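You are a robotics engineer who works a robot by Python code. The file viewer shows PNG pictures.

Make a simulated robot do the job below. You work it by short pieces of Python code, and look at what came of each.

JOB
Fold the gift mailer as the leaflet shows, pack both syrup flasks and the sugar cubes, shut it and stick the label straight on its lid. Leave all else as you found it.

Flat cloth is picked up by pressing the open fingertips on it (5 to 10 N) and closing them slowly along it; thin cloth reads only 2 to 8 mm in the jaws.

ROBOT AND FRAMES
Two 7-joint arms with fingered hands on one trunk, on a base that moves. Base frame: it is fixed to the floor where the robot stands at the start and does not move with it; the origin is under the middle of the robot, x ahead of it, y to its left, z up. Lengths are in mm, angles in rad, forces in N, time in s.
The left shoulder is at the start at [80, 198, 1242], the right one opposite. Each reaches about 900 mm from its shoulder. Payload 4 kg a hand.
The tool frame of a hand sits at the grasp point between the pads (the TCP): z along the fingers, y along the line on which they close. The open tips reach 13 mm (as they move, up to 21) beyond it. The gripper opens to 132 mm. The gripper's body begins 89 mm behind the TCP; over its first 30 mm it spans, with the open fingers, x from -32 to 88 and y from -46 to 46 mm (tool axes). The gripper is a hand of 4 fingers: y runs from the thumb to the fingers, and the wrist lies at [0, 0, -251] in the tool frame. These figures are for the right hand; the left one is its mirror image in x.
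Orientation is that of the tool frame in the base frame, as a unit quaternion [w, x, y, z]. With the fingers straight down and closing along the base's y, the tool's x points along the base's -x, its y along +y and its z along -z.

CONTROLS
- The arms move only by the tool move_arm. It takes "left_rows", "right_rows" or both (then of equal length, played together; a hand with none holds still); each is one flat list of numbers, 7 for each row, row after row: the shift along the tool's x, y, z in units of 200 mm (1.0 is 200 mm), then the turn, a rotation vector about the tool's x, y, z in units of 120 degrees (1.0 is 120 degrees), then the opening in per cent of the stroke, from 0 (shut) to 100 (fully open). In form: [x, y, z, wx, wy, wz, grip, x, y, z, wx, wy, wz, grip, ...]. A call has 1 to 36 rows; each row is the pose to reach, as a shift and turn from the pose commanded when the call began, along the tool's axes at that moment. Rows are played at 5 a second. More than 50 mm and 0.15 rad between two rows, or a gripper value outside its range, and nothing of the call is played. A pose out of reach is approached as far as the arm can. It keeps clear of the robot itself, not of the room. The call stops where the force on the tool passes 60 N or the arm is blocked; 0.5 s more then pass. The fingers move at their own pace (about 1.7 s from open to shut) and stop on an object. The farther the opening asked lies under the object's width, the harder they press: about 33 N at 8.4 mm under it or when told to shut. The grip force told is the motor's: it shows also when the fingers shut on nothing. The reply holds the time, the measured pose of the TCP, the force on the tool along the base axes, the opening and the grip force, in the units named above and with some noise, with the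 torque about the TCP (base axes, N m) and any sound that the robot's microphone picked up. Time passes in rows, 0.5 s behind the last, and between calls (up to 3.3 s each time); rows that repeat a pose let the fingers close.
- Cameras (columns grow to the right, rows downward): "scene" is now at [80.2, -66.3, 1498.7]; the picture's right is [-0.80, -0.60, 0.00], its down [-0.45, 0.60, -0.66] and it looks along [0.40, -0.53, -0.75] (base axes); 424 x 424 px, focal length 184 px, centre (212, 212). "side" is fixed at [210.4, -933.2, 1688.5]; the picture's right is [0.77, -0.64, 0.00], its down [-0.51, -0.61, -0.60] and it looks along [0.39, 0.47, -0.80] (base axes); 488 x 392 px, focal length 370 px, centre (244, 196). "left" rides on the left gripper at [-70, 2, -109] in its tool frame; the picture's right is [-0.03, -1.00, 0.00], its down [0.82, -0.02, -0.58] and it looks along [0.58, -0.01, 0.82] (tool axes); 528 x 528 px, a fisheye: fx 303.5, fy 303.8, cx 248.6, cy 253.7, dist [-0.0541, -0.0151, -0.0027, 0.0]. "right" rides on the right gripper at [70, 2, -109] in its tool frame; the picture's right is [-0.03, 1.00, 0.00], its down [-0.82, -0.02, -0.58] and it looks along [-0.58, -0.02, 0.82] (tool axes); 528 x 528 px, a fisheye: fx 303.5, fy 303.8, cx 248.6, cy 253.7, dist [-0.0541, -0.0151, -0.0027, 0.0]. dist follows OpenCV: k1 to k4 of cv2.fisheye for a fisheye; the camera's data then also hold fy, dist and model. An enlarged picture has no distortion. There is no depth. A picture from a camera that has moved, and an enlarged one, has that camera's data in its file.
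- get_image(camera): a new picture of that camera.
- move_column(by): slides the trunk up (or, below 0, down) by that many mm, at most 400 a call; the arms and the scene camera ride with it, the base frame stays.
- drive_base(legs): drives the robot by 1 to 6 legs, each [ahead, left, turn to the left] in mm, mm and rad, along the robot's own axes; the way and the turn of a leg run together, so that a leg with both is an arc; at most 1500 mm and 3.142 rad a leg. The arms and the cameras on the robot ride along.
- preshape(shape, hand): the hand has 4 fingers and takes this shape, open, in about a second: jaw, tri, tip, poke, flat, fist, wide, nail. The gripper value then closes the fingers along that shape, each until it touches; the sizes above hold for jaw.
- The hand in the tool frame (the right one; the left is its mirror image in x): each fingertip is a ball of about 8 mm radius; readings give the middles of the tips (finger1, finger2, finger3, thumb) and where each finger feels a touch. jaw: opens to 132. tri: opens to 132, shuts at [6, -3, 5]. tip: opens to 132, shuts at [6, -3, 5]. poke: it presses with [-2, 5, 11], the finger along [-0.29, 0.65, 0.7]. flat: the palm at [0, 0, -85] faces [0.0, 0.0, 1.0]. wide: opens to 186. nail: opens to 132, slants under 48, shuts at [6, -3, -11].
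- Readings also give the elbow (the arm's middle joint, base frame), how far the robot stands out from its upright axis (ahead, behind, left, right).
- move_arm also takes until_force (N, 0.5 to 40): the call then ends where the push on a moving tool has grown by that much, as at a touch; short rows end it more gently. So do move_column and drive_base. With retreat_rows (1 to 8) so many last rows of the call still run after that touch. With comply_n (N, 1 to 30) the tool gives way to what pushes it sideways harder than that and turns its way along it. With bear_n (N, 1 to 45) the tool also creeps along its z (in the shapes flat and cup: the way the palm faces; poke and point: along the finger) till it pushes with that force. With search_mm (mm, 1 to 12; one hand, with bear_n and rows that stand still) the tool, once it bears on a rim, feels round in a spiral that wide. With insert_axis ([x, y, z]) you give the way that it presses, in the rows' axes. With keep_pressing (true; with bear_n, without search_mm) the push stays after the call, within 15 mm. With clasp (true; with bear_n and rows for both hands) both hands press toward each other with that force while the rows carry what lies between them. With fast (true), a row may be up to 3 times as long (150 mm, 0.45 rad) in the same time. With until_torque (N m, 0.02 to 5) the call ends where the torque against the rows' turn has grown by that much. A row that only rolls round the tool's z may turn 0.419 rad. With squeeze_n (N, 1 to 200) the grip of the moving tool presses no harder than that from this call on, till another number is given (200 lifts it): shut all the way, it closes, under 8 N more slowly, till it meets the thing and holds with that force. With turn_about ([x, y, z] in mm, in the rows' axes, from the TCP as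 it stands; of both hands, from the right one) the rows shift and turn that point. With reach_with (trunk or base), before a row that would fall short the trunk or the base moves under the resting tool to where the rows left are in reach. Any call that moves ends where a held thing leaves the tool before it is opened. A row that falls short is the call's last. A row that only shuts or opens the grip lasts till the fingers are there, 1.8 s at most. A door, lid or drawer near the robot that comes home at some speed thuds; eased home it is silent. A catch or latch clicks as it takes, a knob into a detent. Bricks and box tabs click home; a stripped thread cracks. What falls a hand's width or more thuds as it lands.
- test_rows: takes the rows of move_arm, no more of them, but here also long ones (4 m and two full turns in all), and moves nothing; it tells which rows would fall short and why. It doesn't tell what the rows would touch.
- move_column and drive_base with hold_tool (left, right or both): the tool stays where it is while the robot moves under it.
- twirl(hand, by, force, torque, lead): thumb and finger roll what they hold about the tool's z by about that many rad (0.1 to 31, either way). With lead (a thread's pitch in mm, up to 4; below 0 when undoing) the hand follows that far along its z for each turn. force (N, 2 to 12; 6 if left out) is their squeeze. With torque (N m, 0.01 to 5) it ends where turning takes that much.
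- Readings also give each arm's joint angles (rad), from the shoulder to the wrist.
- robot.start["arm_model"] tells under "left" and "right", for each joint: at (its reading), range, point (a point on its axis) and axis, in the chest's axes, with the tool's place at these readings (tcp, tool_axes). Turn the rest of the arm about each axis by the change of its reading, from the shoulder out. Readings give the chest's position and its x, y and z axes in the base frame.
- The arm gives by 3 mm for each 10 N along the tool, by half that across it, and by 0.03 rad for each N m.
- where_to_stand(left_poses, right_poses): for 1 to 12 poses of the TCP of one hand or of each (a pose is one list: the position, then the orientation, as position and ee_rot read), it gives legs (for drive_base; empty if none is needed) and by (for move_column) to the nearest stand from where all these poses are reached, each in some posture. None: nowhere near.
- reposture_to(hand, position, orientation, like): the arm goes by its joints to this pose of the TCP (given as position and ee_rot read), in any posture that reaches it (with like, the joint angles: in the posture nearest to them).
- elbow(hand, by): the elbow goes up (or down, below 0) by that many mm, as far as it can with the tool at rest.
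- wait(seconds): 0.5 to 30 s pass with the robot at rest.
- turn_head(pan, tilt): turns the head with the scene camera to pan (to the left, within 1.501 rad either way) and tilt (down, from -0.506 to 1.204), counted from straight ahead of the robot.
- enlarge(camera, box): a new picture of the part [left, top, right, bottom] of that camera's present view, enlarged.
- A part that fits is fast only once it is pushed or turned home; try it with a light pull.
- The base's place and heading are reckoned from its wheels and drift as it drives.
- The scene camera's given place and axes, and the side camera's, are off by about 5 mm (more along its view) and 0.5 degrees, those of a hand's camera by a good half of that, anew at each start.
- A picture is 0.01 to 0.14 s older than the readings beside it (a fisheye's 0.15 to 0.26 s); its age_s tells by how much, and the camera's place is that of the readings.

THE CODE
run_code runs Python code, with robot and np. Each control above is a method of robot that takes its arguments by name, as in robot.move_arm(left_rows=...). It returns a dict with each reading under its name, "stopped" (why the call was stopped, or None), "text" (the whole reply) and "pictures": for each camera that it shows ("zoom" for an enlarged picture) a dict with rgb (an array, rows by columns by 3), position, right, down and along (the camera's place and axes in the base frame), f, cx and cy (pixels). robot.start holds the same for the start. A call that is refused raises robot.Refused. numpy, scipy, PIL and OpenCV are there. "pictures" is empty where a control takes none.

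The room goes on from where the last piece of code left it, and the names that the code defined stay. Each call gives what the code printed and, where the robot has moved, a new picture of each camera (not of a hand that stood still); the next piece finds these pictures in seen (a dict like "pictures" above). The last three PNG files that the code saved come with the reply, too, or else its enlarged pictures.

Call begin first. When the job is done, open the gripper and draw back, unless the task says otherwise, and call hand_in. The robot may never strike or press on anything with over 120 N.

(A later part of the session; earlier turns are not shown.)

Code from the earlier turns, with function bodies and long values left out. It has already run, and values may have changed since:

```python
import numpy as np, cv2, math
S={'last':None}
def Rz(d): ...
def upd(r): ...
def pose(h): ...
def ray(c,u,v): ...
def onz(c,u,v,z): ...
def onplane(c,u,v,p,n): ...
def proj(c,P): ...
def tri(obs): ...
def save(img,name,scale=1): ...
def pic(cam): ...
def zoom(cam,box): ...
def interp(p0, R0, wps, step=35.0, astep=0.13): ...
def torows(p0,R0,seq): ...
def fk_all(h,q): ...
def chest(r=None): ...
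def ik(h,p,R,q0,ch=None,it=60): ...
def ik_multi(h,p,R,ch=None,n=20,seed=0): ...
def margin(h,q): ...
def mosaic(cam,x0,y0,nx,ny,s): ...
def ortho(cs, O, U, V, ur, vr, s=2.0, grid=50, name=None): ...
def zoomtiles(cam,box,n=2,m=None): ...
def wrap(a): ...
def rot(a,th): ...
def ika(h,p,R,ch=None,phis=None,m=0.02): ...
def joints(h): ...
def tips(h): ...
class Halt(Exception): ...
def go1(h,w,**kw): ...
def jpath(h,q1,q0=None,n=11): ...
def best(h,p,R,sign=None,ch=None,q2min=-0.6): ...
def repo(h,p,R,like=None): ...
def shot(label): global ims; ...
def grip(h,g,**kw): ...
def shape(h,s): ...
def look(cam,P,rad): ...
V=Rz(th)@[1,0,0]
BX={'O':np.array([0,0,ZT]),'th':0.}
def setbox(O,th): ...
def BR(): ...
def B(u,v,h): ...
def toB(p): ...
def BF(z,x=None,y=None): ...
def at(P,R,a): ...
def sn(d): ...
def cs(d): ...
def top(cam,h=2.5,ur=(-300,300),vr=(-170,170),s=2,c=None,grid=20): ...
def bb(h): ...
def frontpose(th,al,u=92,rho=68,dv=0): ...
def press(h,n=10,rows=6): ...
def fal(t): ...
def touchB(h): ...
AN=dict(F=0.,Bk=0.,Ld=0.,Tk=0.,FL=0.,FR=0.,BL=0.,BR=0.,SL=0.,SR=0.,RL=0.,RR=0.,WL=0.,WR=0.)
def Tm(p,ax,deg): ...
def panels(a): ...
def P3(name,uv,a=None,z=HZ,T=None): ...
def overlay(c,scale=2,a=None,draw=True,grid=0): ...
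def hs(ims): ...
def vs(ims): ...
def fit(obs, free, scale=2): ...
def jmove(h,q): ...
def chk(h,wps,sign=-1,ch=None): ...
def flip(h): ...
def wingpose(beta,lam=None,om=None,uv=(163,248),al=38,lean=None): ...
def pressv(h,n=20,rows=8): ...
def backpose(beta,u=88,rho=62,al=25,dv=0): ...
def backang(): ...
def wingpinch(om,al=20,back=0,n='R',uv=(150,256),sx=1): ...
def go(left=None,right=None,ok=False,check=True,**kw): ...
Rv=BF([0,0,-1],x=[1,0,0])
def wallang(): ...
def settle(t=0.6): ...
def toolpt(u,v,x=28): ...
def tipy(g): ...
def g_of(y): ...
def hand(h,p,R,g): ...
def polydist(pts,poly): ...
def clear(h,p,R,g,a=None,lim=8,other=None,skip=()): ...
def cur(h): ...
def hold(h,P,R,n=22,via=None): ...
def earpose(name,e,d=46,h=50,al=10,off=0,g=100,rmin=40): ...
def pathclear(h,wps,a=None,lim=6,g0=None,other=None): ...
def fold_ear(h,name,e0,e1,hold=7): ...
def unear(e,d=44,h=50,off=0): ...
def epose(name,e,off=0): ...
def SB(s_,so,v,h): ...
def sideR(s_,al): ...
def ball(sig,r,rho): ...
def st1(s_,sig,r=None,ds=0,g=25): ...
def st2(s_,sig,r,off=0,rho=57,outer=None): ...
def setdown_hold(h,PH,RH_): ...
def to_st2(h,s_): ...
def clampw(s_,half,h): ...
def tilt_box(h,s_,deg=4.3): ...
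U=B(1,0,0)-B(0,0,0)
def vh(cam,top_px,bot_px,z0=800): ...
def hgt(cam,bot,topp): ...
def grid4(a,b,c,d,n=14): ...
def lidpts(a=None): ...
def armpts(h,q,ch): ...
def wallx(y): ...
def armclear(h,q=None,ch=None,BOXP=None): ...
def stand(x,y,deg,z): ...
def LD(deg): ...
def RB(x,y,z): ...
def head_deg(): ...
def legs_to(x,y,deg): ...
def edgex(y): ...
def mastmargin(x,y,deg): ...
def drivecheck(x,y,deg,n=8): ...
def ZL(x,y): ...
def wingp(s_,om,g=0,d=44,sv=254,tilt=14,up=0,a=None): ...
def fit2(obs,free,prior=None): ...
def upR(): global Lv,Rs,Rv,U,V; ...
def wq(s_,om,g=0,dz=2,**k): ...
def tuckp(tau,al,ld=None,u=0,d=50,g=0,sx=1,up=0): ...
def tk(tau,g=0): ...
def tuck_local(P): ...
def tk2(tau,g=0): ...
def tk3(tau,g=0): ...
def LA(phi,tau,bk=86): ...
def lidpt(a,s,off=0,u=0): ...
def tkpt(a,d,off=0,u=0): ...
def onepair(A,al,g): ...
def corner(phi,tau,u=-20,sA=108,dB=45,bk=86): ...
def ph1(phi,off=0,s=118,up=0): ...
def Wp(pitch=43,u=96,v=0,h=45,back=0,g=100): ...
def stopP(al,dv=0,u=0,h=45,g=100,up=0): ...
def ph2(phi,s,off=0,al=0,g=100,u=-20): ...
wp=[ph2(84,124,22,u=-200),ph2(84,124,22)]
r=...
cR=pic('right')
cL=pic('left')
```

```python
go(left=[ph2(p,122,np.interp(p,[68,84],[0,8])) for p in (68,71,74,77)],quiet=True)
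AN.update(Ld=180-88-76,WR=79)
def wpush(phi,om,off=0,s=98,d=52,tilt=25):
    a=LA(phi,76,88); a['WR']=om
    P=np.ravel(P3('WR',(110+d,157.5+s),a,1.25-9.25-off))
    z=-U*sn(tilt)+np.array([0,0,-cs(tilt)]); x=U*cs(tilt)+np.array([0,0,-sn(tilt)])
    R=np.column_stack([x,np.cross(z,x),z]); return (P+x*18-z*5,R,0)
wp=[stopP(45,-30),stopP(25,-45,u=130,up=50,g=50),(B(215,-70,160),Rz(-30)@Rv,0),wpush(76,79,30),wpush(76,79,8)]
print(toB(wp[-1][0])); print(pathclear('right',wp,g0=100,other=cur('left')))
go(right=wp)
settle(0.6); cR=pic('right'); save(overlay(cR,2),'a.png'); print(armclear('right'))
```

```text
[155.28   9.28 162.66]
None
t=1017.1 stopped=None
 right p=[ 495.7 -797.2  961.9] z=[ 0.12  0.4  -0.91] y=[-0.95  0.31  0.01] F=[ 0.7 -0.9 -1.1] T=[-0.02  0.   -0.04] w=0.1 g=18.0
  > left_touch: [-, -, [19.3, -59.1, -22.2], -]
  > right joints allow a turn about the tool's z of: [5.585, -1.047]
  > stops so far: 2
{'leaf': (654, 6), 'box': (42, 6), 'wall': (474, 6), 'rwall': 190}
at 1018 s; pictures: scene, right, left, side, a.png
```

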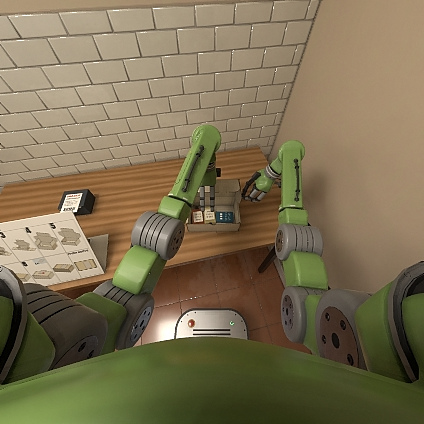

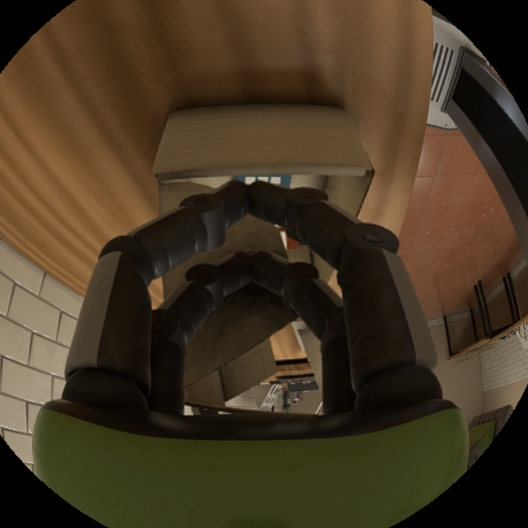

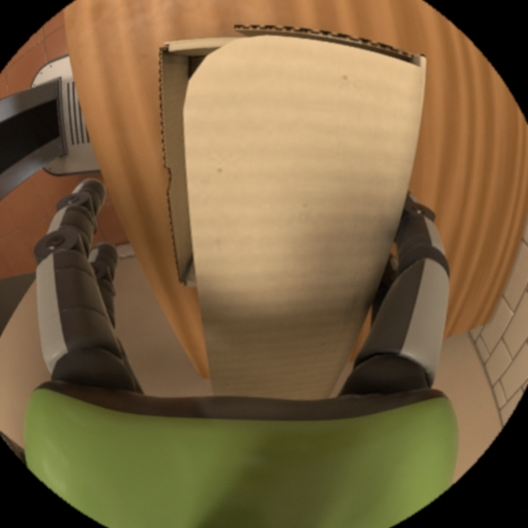

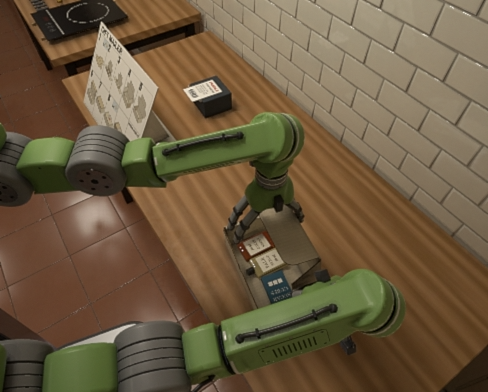

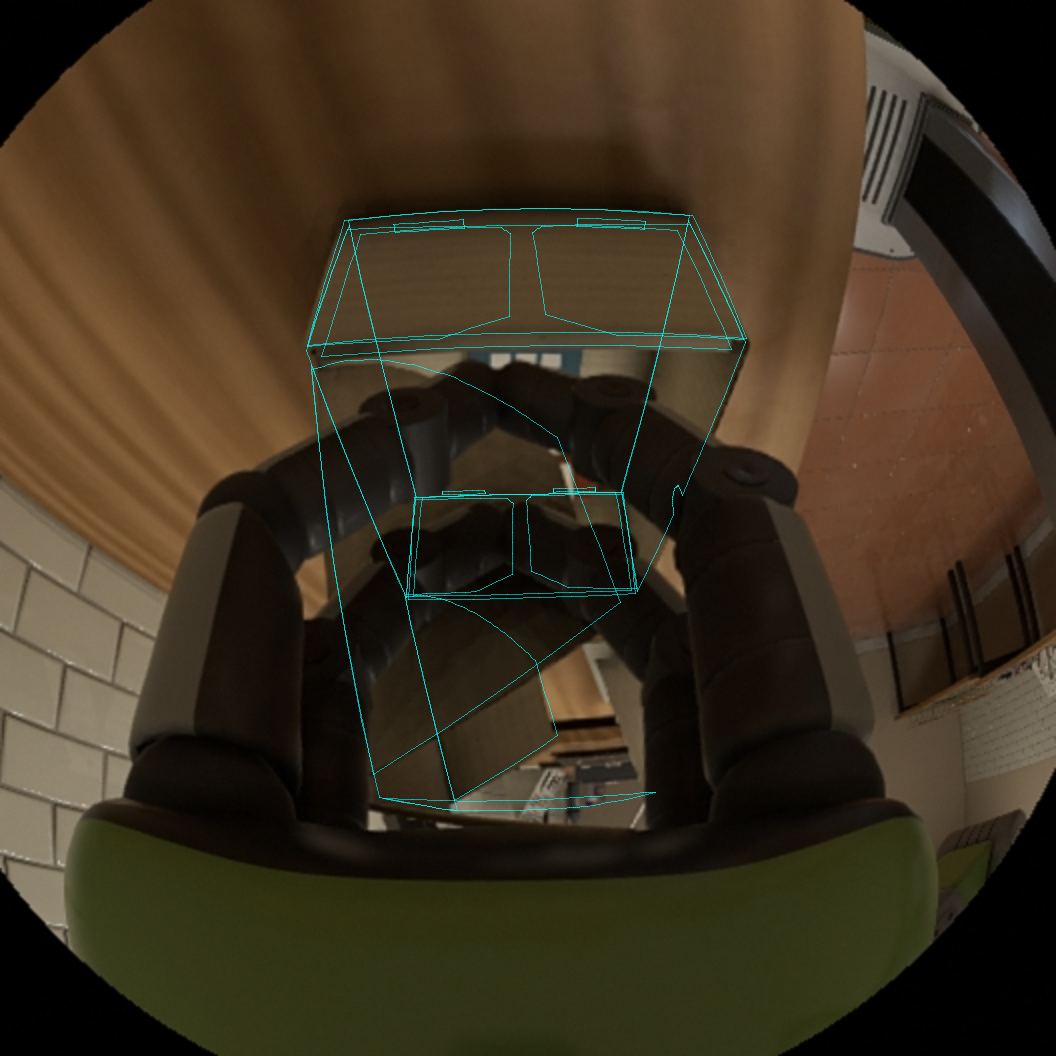

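```python
go(right=[wpush(76,80),wpush(76,85),wpush(76,89),wpush(76,92),wpush(76,92)],step=5)
ph=list(np.arange(75,57,-2))
r=go(left=[ph2(p,np.interp(p,[55,84],[114,124]),np.interp(p,[68,84],[0,8])) for p in ph],right=[wpush(p,92) for p in ph],until_force=4)
settle(0.6); AN.update(Ld=180-88-59,WR=91)
cR=pic('right'); cL=pic('left')
save(hs([overlay(cR,1.5),overlay(cL,1.5)]),'a.png')
```

```text
t=1019.1 stopped=None
 right p=[ 493.1 -779.3  961.8] z=[ 0.13  0.4  -0.91] y=[-0.95  0.3  -0.  ] F=[ 0.9 -1.3  0.1] T=[ 0.01  0.   -0.03] w=0.1 g=17.8
  > right joints allow a turn about the tool's z of: [5.411, -1.047]
  > stops so far: 2
t=1021.4 stopped=None
 left p=[ 494.4 -615.4  991.1] z=[ 0.  0. -1.] y=[-0.95  0.31  0.  ] F=[1.9 0.4 2.4] T=[-0.06 -0.15  0.03] w=132.2 g=0.1
 right p=[ 473.1 -772.4  935.8] z=[ 0.13  0.4  -0.91] y=[-0.95  0.31 -0.  ] F=[-0.7 -0.7 -1.5] T=[ 0.01 -0.02 -0.01] w=0.1 g=17.9
  > left_touch: [-, -, [18.4, -68.8, 9.8], [-18.3, -68.1, 9.1]]
  > left joints allow a turn about the tool's z of: [1.396, -4.887]
  > right joints allow a turn about the tool's z of: [5.585, -0.873]
  > stops so far: 2
at 1022 s; pictures: scene, right, left, side, a.png
```

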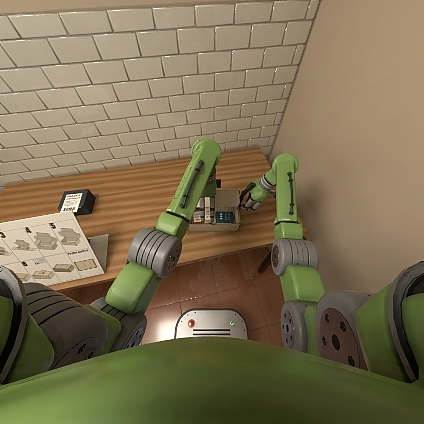

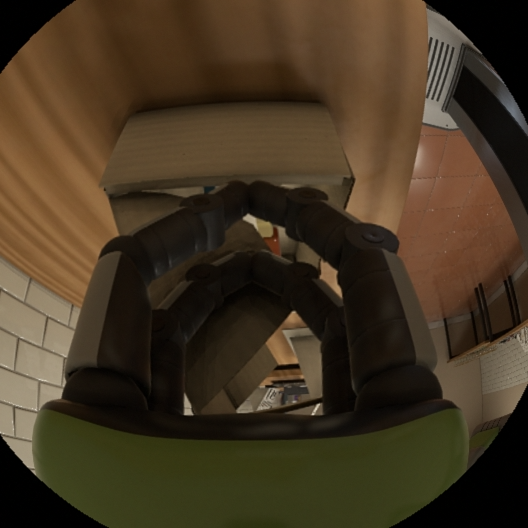

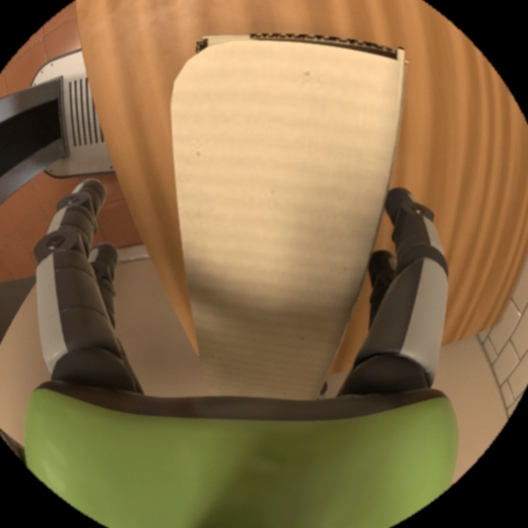

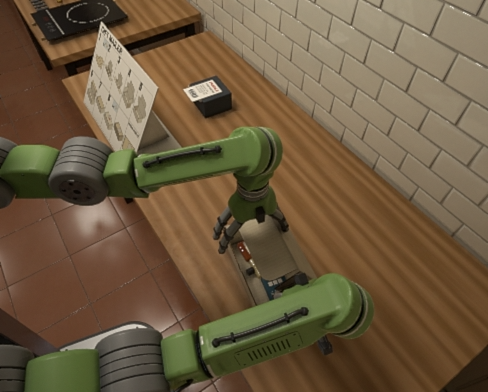

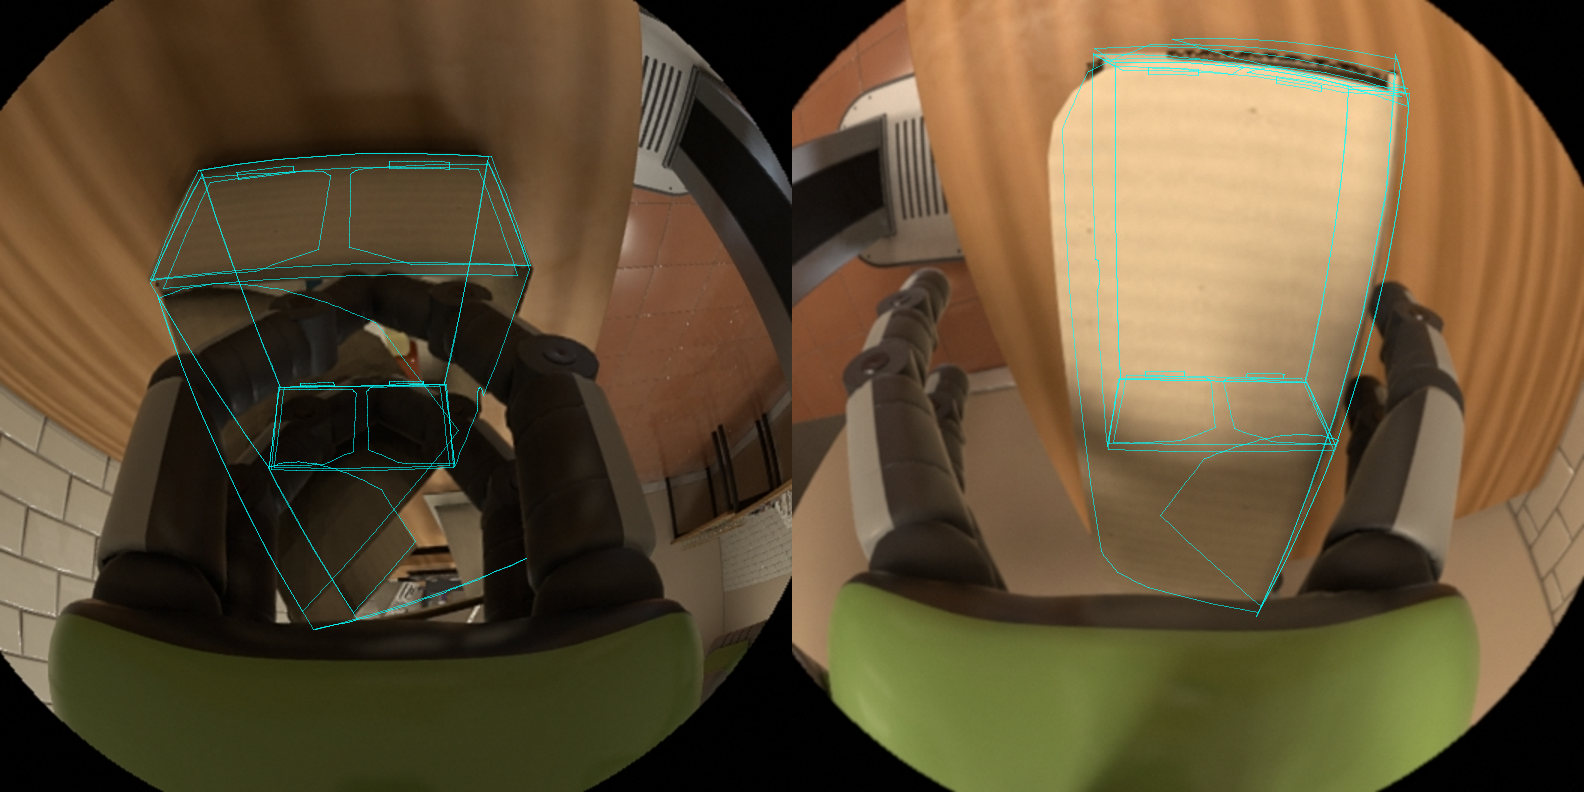

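```python
w=wpush(59,88,25); w2=wpush(59,88,60)
go(right=[w,(w2[0]+V*10,w2[1],100),(w2[0]+V*10,w2[1],100,5)],quiet=True)
ph=list(np.arange(57,43,-2))
r=go(left=[ph2(p,np.interp(p,[43,59],[108,115]),0,np.interp(p,[40,59],[4,0]),np.interp(p,[40,59],[80,100])) for p in ph],until_force=4)
settle(0.6); AN.update(Ld=180-88-45,WR=89,WL=89,Tk=74)
cR=pic('right'); cL=pic('left')
save(overlay(cR,2),'a.png'); save(hs([look('scene',B(0,0,80),170)['rgb'][:392],look('side',B(0,0,80),170)['rgb']]),'b.png',2)
```

```text
t=1025.7 stopped=None
 left p=[ 483.4 -611.   968.2] z=[ 0.05 -0.02 -1.  ] y=[-0.95  0.31 -0.05] F=[ 1.4 -1.   1.3] T=[-0.07 -0.12  0.  ] w=100.2 g=4.7
  > left_touch: [[-19.2, 46.4, 6.5], [17.0, 46.1, 7.5], [18.1, -52.0, 10.2], [-17.9, -52.5, 10.0]]
  > left joints allow a turn about the tool's z of: [1.571, -5.061]
  > stops so far: 2
at 1026 s; pictures: scene, right, left, side, a.png, b.png
```

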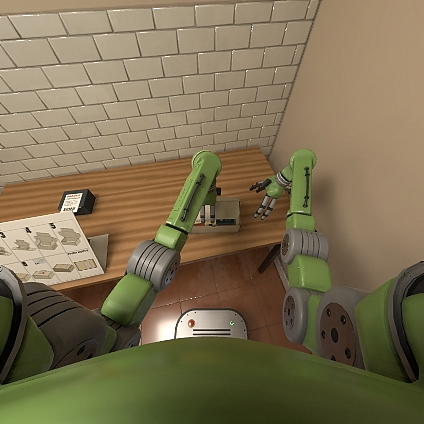

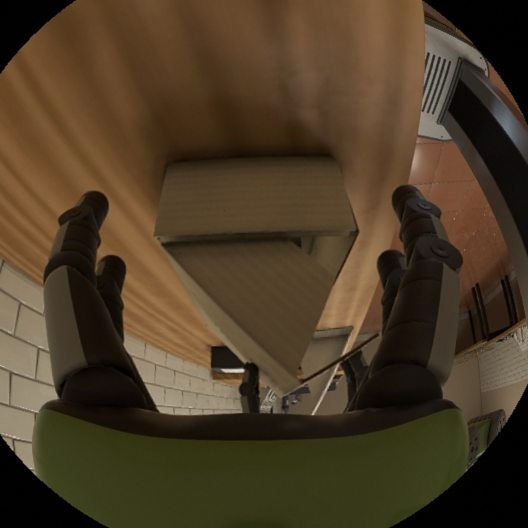

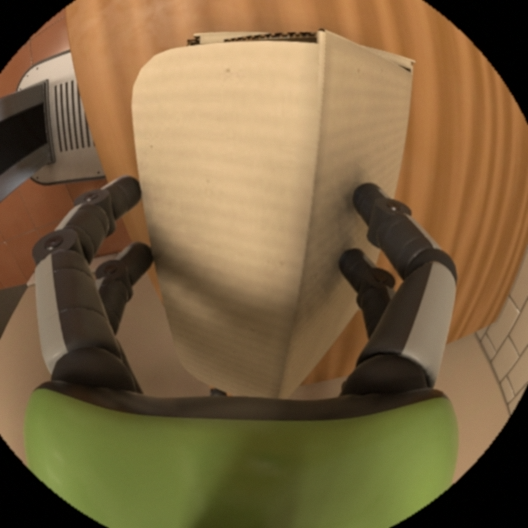

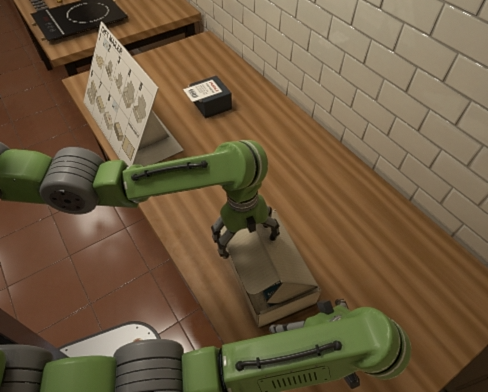

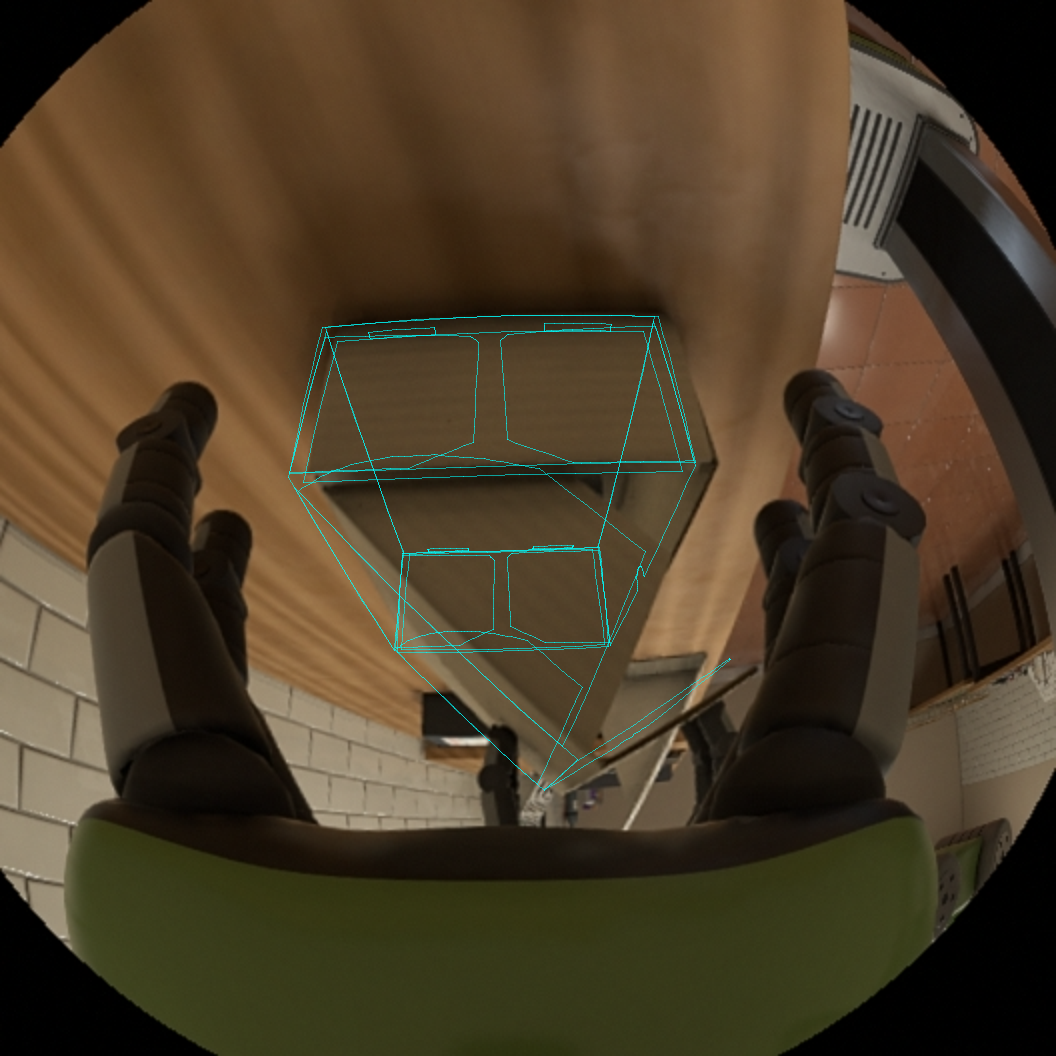

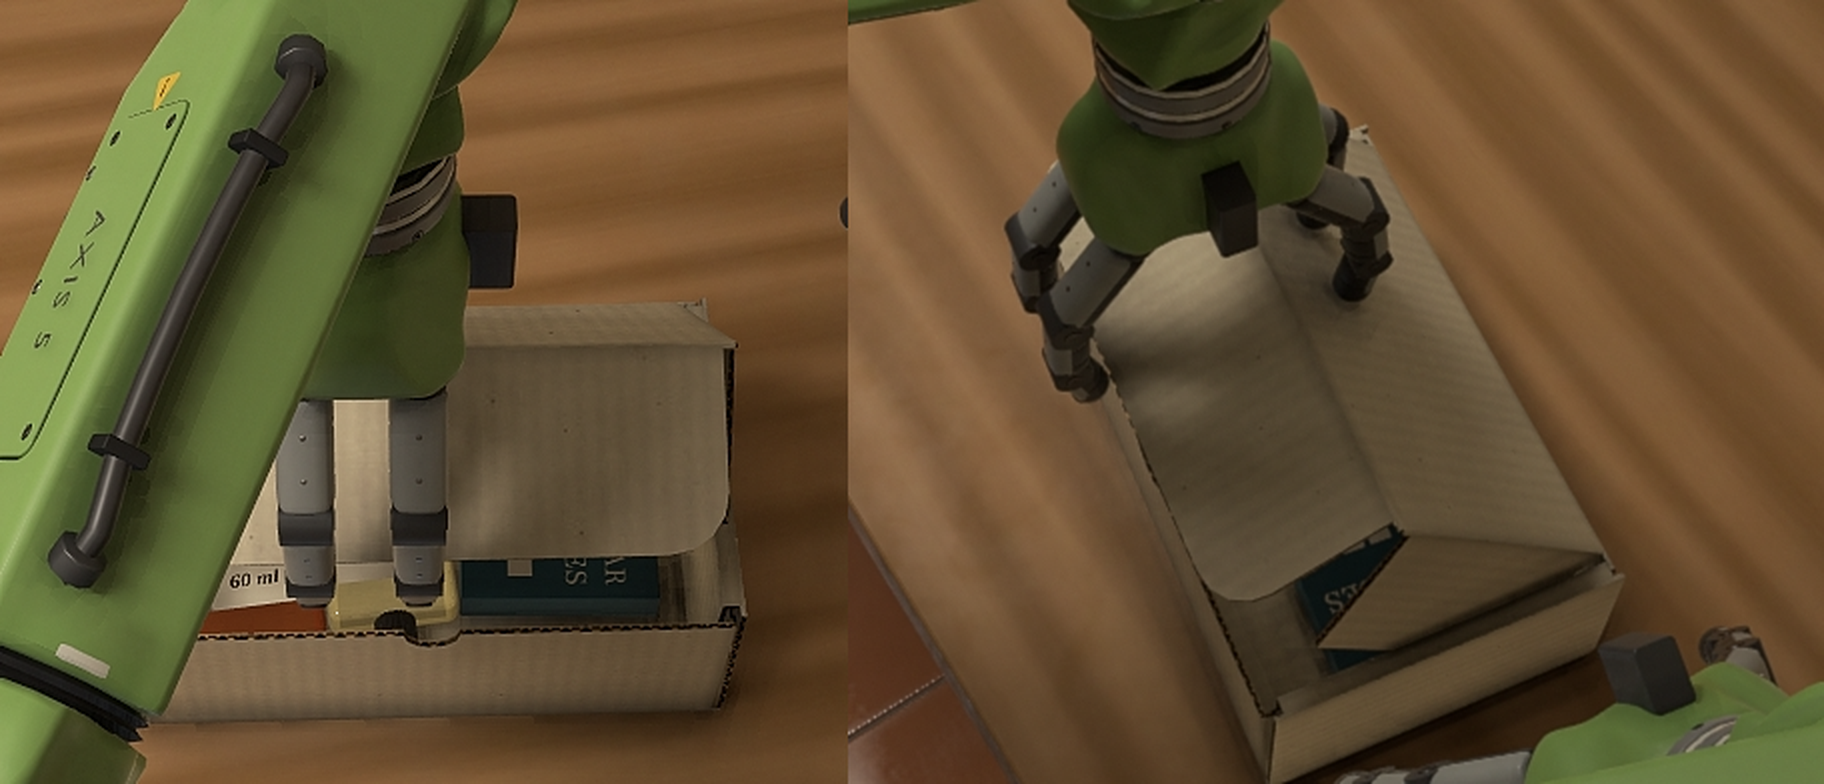

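```python
obs=[(cR,'F',(118,-156),(716,461)),(cR,'SR',(202.5,78),(310,473)),(cR,'SR',(121,78),(336,328)),(cR,'SR',(121,-78),(676,320)),(cR,'Ld',(110,306.5),(603,760)),(cR,'Tk',(84,382),(757,669)),
(cL,'F',(-118,-156),(380,82),.4),(cL,'Ld',(-110,306.5),(645,60),.4),(cL,'SL',(-202.5,78),(828,124),.4)]
fit2(obs,['u','v','th','Ld','Tk']); upR()
def lidloc():
    O=lidpt(AN,0); e=lidpt(AN,1)-O; n=lidpt(AN,0,1)-O
    return [np.round([(t-O)@U,(t-O)@e,(t-O)@n],1) for t in tips('left')]
print(lidloc()); phi0=180-AN['Bk']-AN['Ld']; s0=np.mean([x[1] for x in lidloc()[2:]])
wp=[ph2(phi0,s0,0,2,88),ph2(phi0,s0+2,0,0,96),ph2(phi0,s0+4,0,0,96)]+[ph2(p,s0+4,0,0,96) for p in np.arange(phi0-2,39,-2)]
r=go(left=wp,until_force=4)
settle(0.6); AN.update(Ld=180-88-40)
cR=pic('right'); save(overlay(cR,2),'a.png')
```

```text
{'u': np.float64(1.8), 'v': np.float64(-9.8), 'th': np.float64(0.8), 'Ld': np.float64(-0.4), 'Tk': np.float64(-3.9)} res [0, -3, -2, -1, 2, -3, 0, -7, -1, -1, 1, -1, -1, -5, 2, -8, 2, -3]
{'O': array([ 521.7 , -646.14,  800.  ]), 'th': np.float64(-16.9831056548073)} {'F': 88.5, 'Bk': 88.0, 'Ld': 46.6, 'Tk': 70.1, 'WL': 89.0, 'WR': 89.0}
[array([-41.6, 181.3, -74.6]), array([ -4.8, 182.4, -74.3]), array([ -4. , 107.7,  10.3]), array([-39.7, 107.8,  10.5])]
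t=1028.4 stopped=None
 left p=[ 458.5 -606.   965.6] z=[ 0.  0. -1.] y=[-0.96  0.29 -0.  ] F=[ 1.  -0.7  1.7] T=[-0.02 -0.1  -0.03] w=123.7 g=4.0
  > left_touch: [-, -, [17.9, -61.9, 12.4], [-17.8, -61.1, 12.0]]
  > left joints allow a turn about the tool's z of: [1.571, -4.887]
  > stops so far: 2
at 1029 s; pictures: scene, left, side, a.png
```

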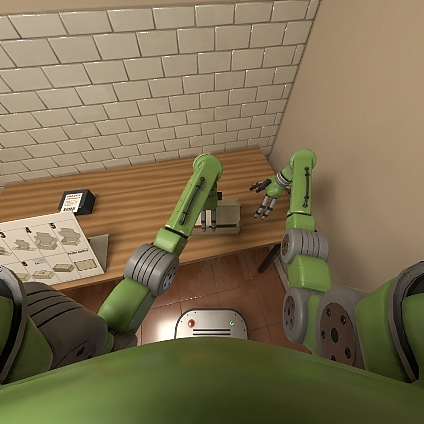

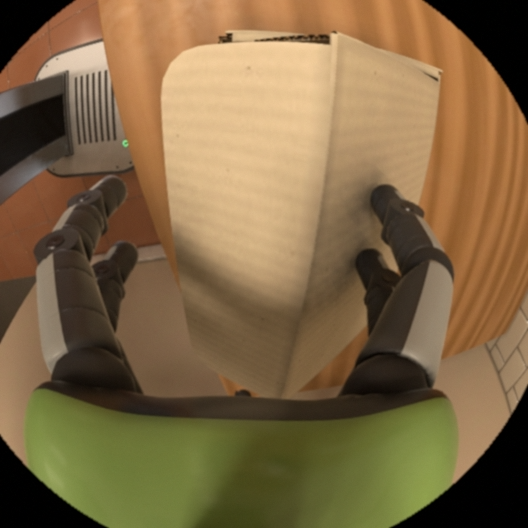

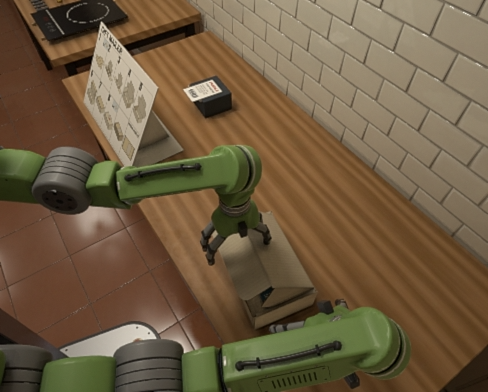

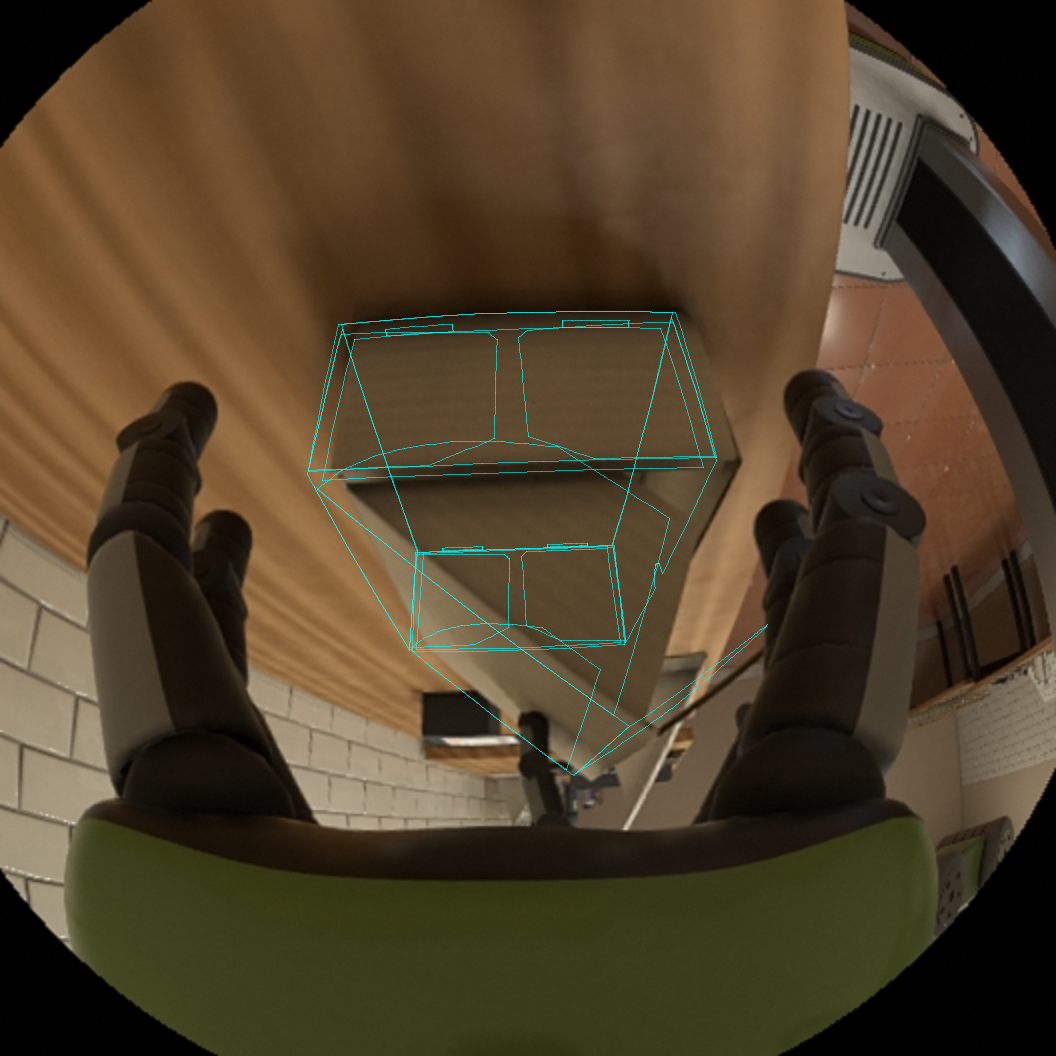

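```python
cL=pic('left')
obs=[(cR,'F',(118,-156),(739,460)),(cR,'SR',(202.5,78),(335,472)),(cR,'SR',(121,78),(359,325)),(cR,'SR',(121,-78),(694,319)),(cR,'Ld',(110,306.5),(657,732)),
(cL,'F',(-118,-156),(442,78),.4),(cL,'Ld',(-110,306.5),(670,66),.4),(cL,'SL',(-202.5,78),(882,140),.4),(cL,'Tk',(-84,382),(326,165),.4)]
fit2(obs,['u','v','th','Ld','Tk']); upR()
print(lidloc()); phi0=180-AN['Bk']-AN['Ld']; s0=np.mean([x[1] for x in lidloc()[2:]]); u0=np.mean([x[0] for x in lidloc()[2:]]); tau0=AN['Tk']
print(phi0,s0,u0,tau0,'corner margins',[round(B(u,-78,0)[0]-edgex(B(u,-78,0)[1])) for u in (-122,122)])
for phi,tau in ((phi0,tau0),(39,88),(37,104),(30,104),(23,104),(21,104)):
    a=LA(phi,tau,88); w=corner(phi,tau,u0,s0,46,88); print(phi,tau,np.round(toB(w[0])),'al',round(np.degrees(np.arcsin(w[1][:,2]@V))),'g',round(w[2]),'tip',np.round(toB(tkpt(a,75.5,1.25))[1:]),clear('left',w[0],w[1],w[2],a,lim=8),best('left',w[0],w[1],sign=-1))
```

```text
{'u': np.float64(0.1), 'v': np.float64(-11.0), 'th': np.float64(0.3), 'Ld': np.float64(-0.9), 'Tk': np.float64(2.7)} res [0, -4, -1, -1, 1, -2, 2, -6, -1, -3, -1, -6, 3, -9, 1, -2, 0, 3]
{'O': array([ 511.17, -643.03,  800.  ]), 'th': np.float64(-16.64915415033288)} {'F': 88.5, 'Bk': 88.0, 'Ld': 51.1, 'Tk': 72.8, 'WL': 89.0, 'WR': 89.0}
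[array([-39.1, 204.5, -76.5]), array([ -2.3, 205.3, -75.4]), array([ -2. , 106.2,  10.1]), array([-37.8, 106.9,   9.5])]
40.88303367497123 106.55000000000001 -19.9 72.78230070135243 corner margins [116, 69]
40.88303367497123 72.78230070135243 [-20. -36. 166.] al -3 g 50 tip [-98. 141.] Ld:tip- -0(out) Tk:tip+ -0(out) [-0.39  0.13  1.11  0.64  1.01 -2.5  -1.73]
39 88 [-20. -36. 157.] al 7 g 46 tip [-87. 120.] Ld:tip- -0(out) Tk:tip+ -0(out) [-0.43  0.04  0.89  1.09  0.9  -2.47 -1.75]
37 104 [-20. -35. 148.] al 17 g 41 tip [-70. 103.] Ld:tip- -0(out) Tk:tip+ -0(out) [-0.47  0.    0.67  1.43  0.69 -2.3  -1.86]
30 104 [-20. -42. 134.] al 24 g 41 tip [-72.  84.] Ld:tip- -0(out) Tk:tip+ -0(out) [-0.52 -0.19  0.79  1.42  0.46 -2.03 -1.98]
23 104 [-20. -47. 119.] al 31 g 41 tip [-71.  66.] F:tip+ 6(in) Ld:tip- -0(out) Tk:tip+ -0(out) [-0.57 -0.14  0.49  1.68  0.31 -1.89 -2.01]
21 104 [-20. -48. 114.] al 33 g 41 tip [-70.  61.] F:tip+ 0(in) Ld:tip- -0(out) Tk:tip+ -0(out) [-0.58 -0.28  0.69  1.55  0.22 -1.76 -2.04]
at 1029 s; pictures: none, as the robot has not moved
```

```python
A0=lidpt(LA(phi0,tau0,88),s0,9.25,u0)
wc=corner(phi0,tau0,u0,s0,46,88)
wp=[onepair(A0,np.interp(g,[50,96],[-3,0]),g) for g in np.linspace(90,wc[2]+2,8)]+[wc]
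for k in np.linspace(0,1,11)[1:]:
    wp.append(corner(phi0+(36-phi0)*k,tau0+(106-tau0)*k,u0,s0,46,88))
wp+=[corner(34,106,u0,s0,46,88)]*2
r=go(left=wp,squeeze_n=25)
settle(0.5); AN.update(Ld=180-88-34,Tk=106)
cR=pic('right'); save(overlay(cR,2),'a.png'); save(hs([look('scene',B(0,0,80),170)['rgb'][:392],look('side',B(0,0,80),170)['rgb']]),'b.png',2)
```

```text
t=1033.8 stopped=None
 left p=[ 481.5 -613.1  940.8] z=[ 0.34 -0.11 -0.93] y=[-0.89  0.26 -0.36] F=[-1.8  0.2  1.4] T=[0.01 0.06 0.02] w=53.4 g=0.1
  > left_touch: [[-17.9, 31.3, 10.2], [18.6, 30.4, 9.9], -, -]
  > left joints allow a turn about the tool's z of: [1.047, -5.061]
  > stops so far: 2
at 1034 s; pictures: scene, left, side, a.png, b.png
```

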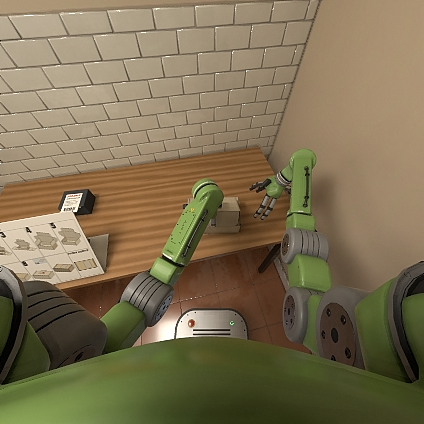

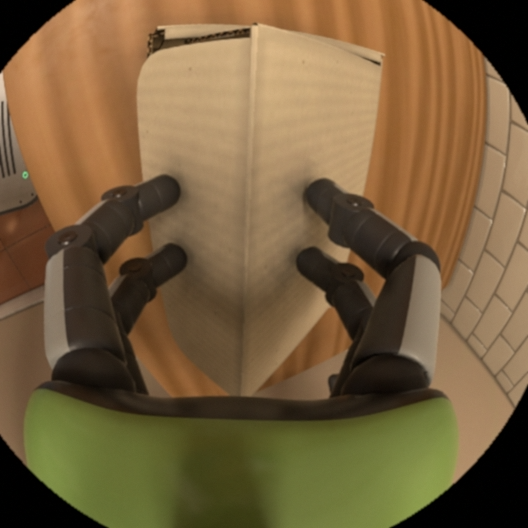

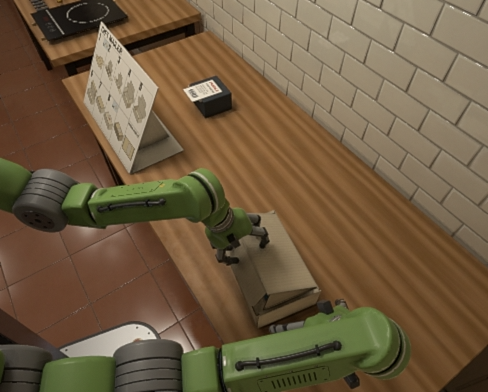

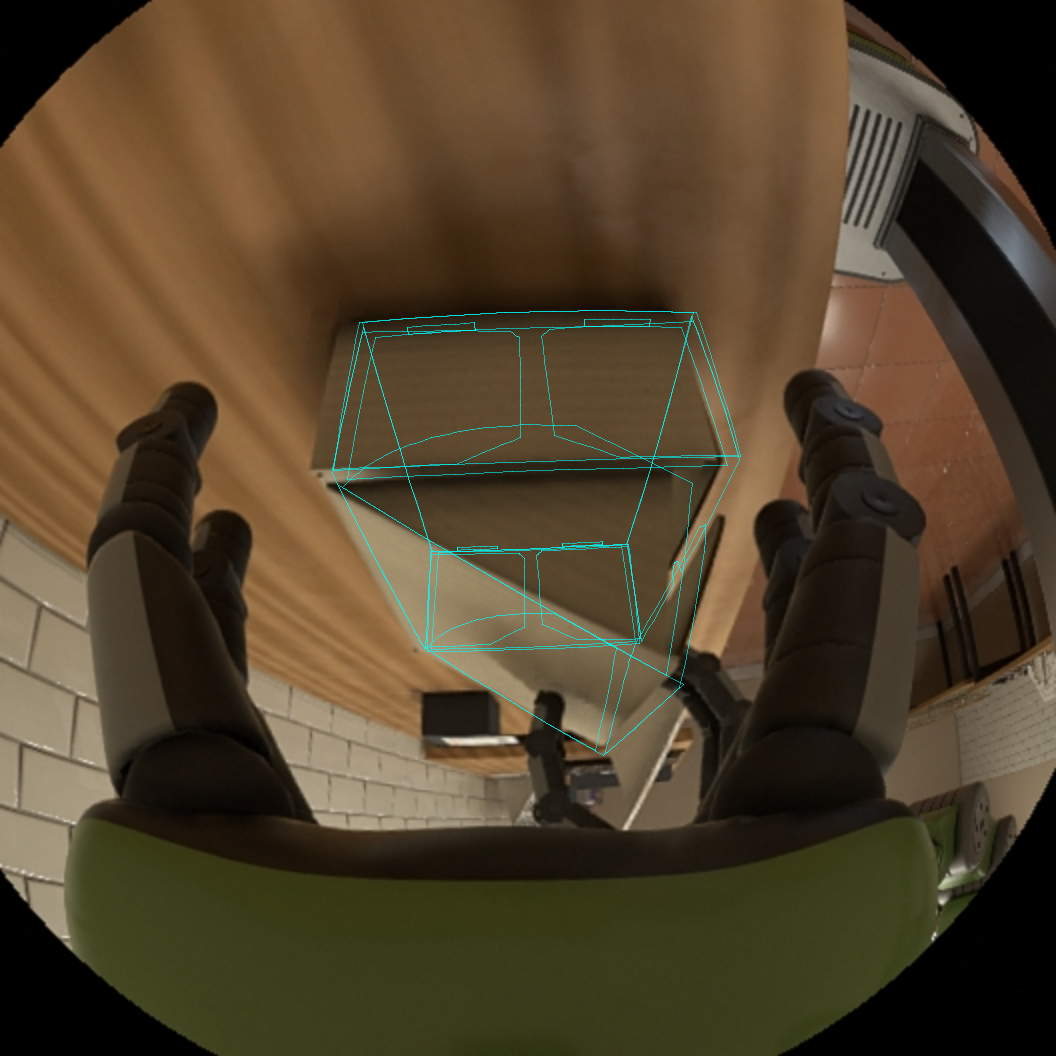

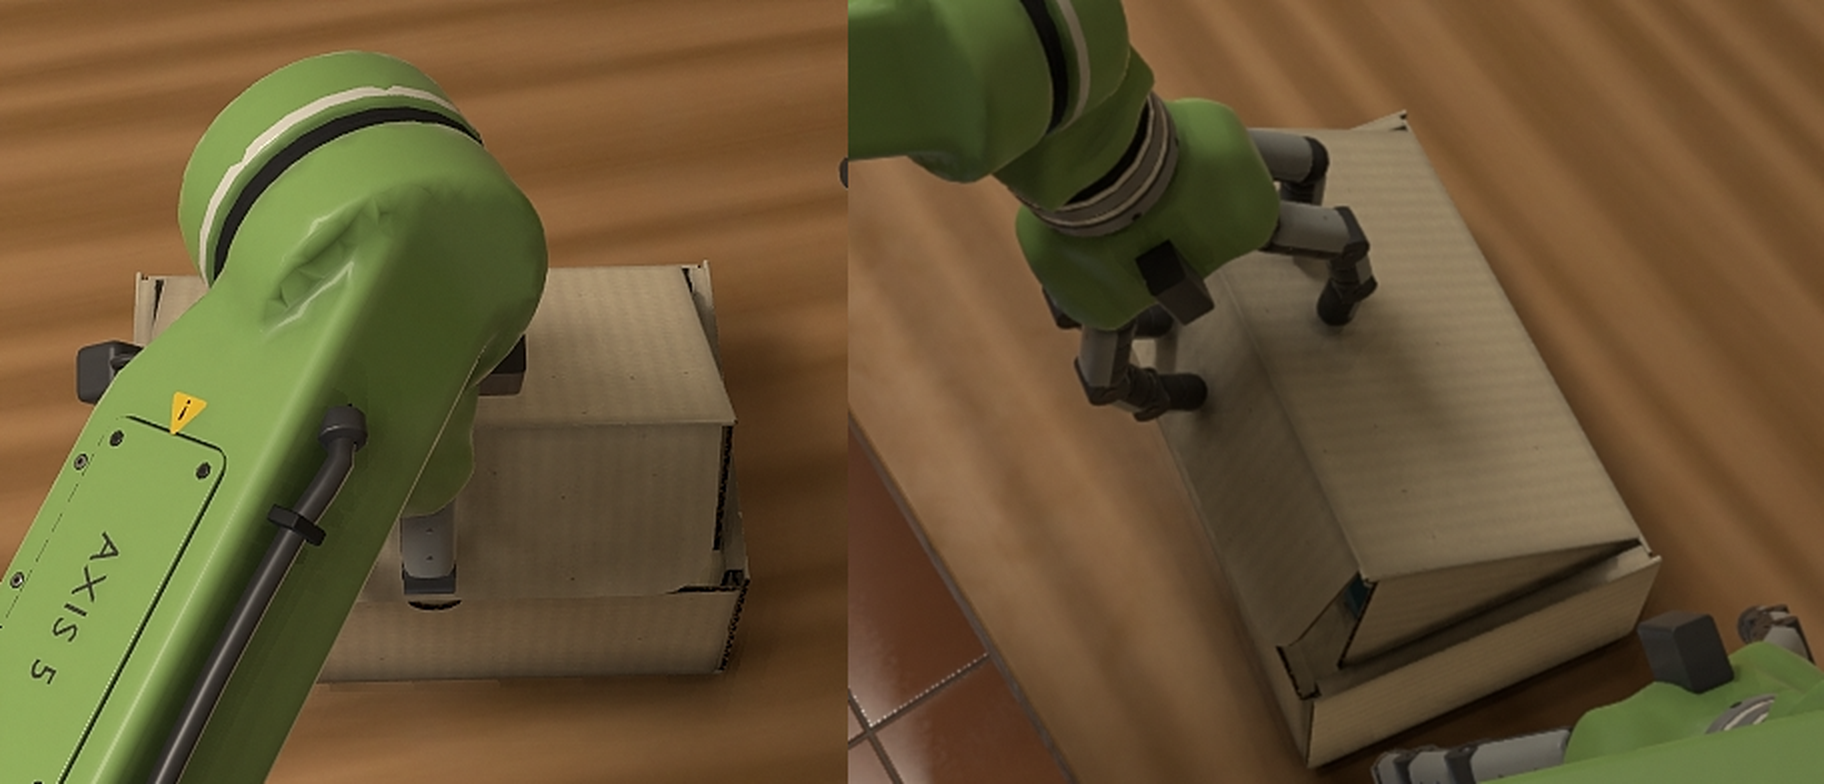

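```python
z1=zoom('right',[290,215,410,335]); cL=pic('left')
obs=[(cR,'F',(118,-156),(722,461)),(cR,'SR',(202.5,78),(312,471)),(cR,'SR',(121,78),(339,326)),(cR,'SR',(121,-78),(678,320)),(cR,'Ld',(110,306.5),(690,657)),(cR,'Tk',(84,382),(719,517)),
(cL,'F',(-118,-156),(305,68),.3),(cL,'Ld',(-110,306.5),(511,48),.3),(cL,'SL',(-202.5,78),(768,108),.3),(cL,'Tk',(-84,382),(277,160),.3)]
fit2(obs,['u','v','th','Ld','Tk']); upR()
print(lidloc(),[tuck_local(t) for t in tips('left')[:2]]); print('tuck tip',toB(tkpt(AN,75.5,1.25)),'phi',180-AN['Bk']-AN['Ld'])
save(z1['rgb'],'a.png',1.8); save(overlay(z1,1.8),'b.png')
```

```text
{'u': np.float64(-0.1), 'v': np.float64(8.4), 'th': np.float64(-0.7), 'Ld': np.float64(5.1), 'Tk': np.float64(-14.5)} res [0, -3, 4, -1, 6, -3, 4, -6, -11, -4, 0, -3, 0, -5, 2, -8, 2, -2, -1, 3]
{'O': array([ 519.21, -645.35,  800.  ]), 'th': np.float64(-17.360480721264498)} {'F': 88.5, 'Bk': 88.0, 'Ld': 63.1, 'Tk': 91.5, 'WL': 89.0, 'WR': 89.0}
[array([-37.4, 157.3, -40.3]), array([ -1.2, 156.4, -39.1]), array([ -2. , 111.2,  13.6]), array([-37.5, 111.8,  14.1])] [array([-37.4,  40.1,  -9.4]), array([-1.2, 38.9, -8.4])]
tuck tip [ -0.   -86.96  87.67] phi 28.872351549121674
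at 1034 s; pictures: a.png, b.png
```

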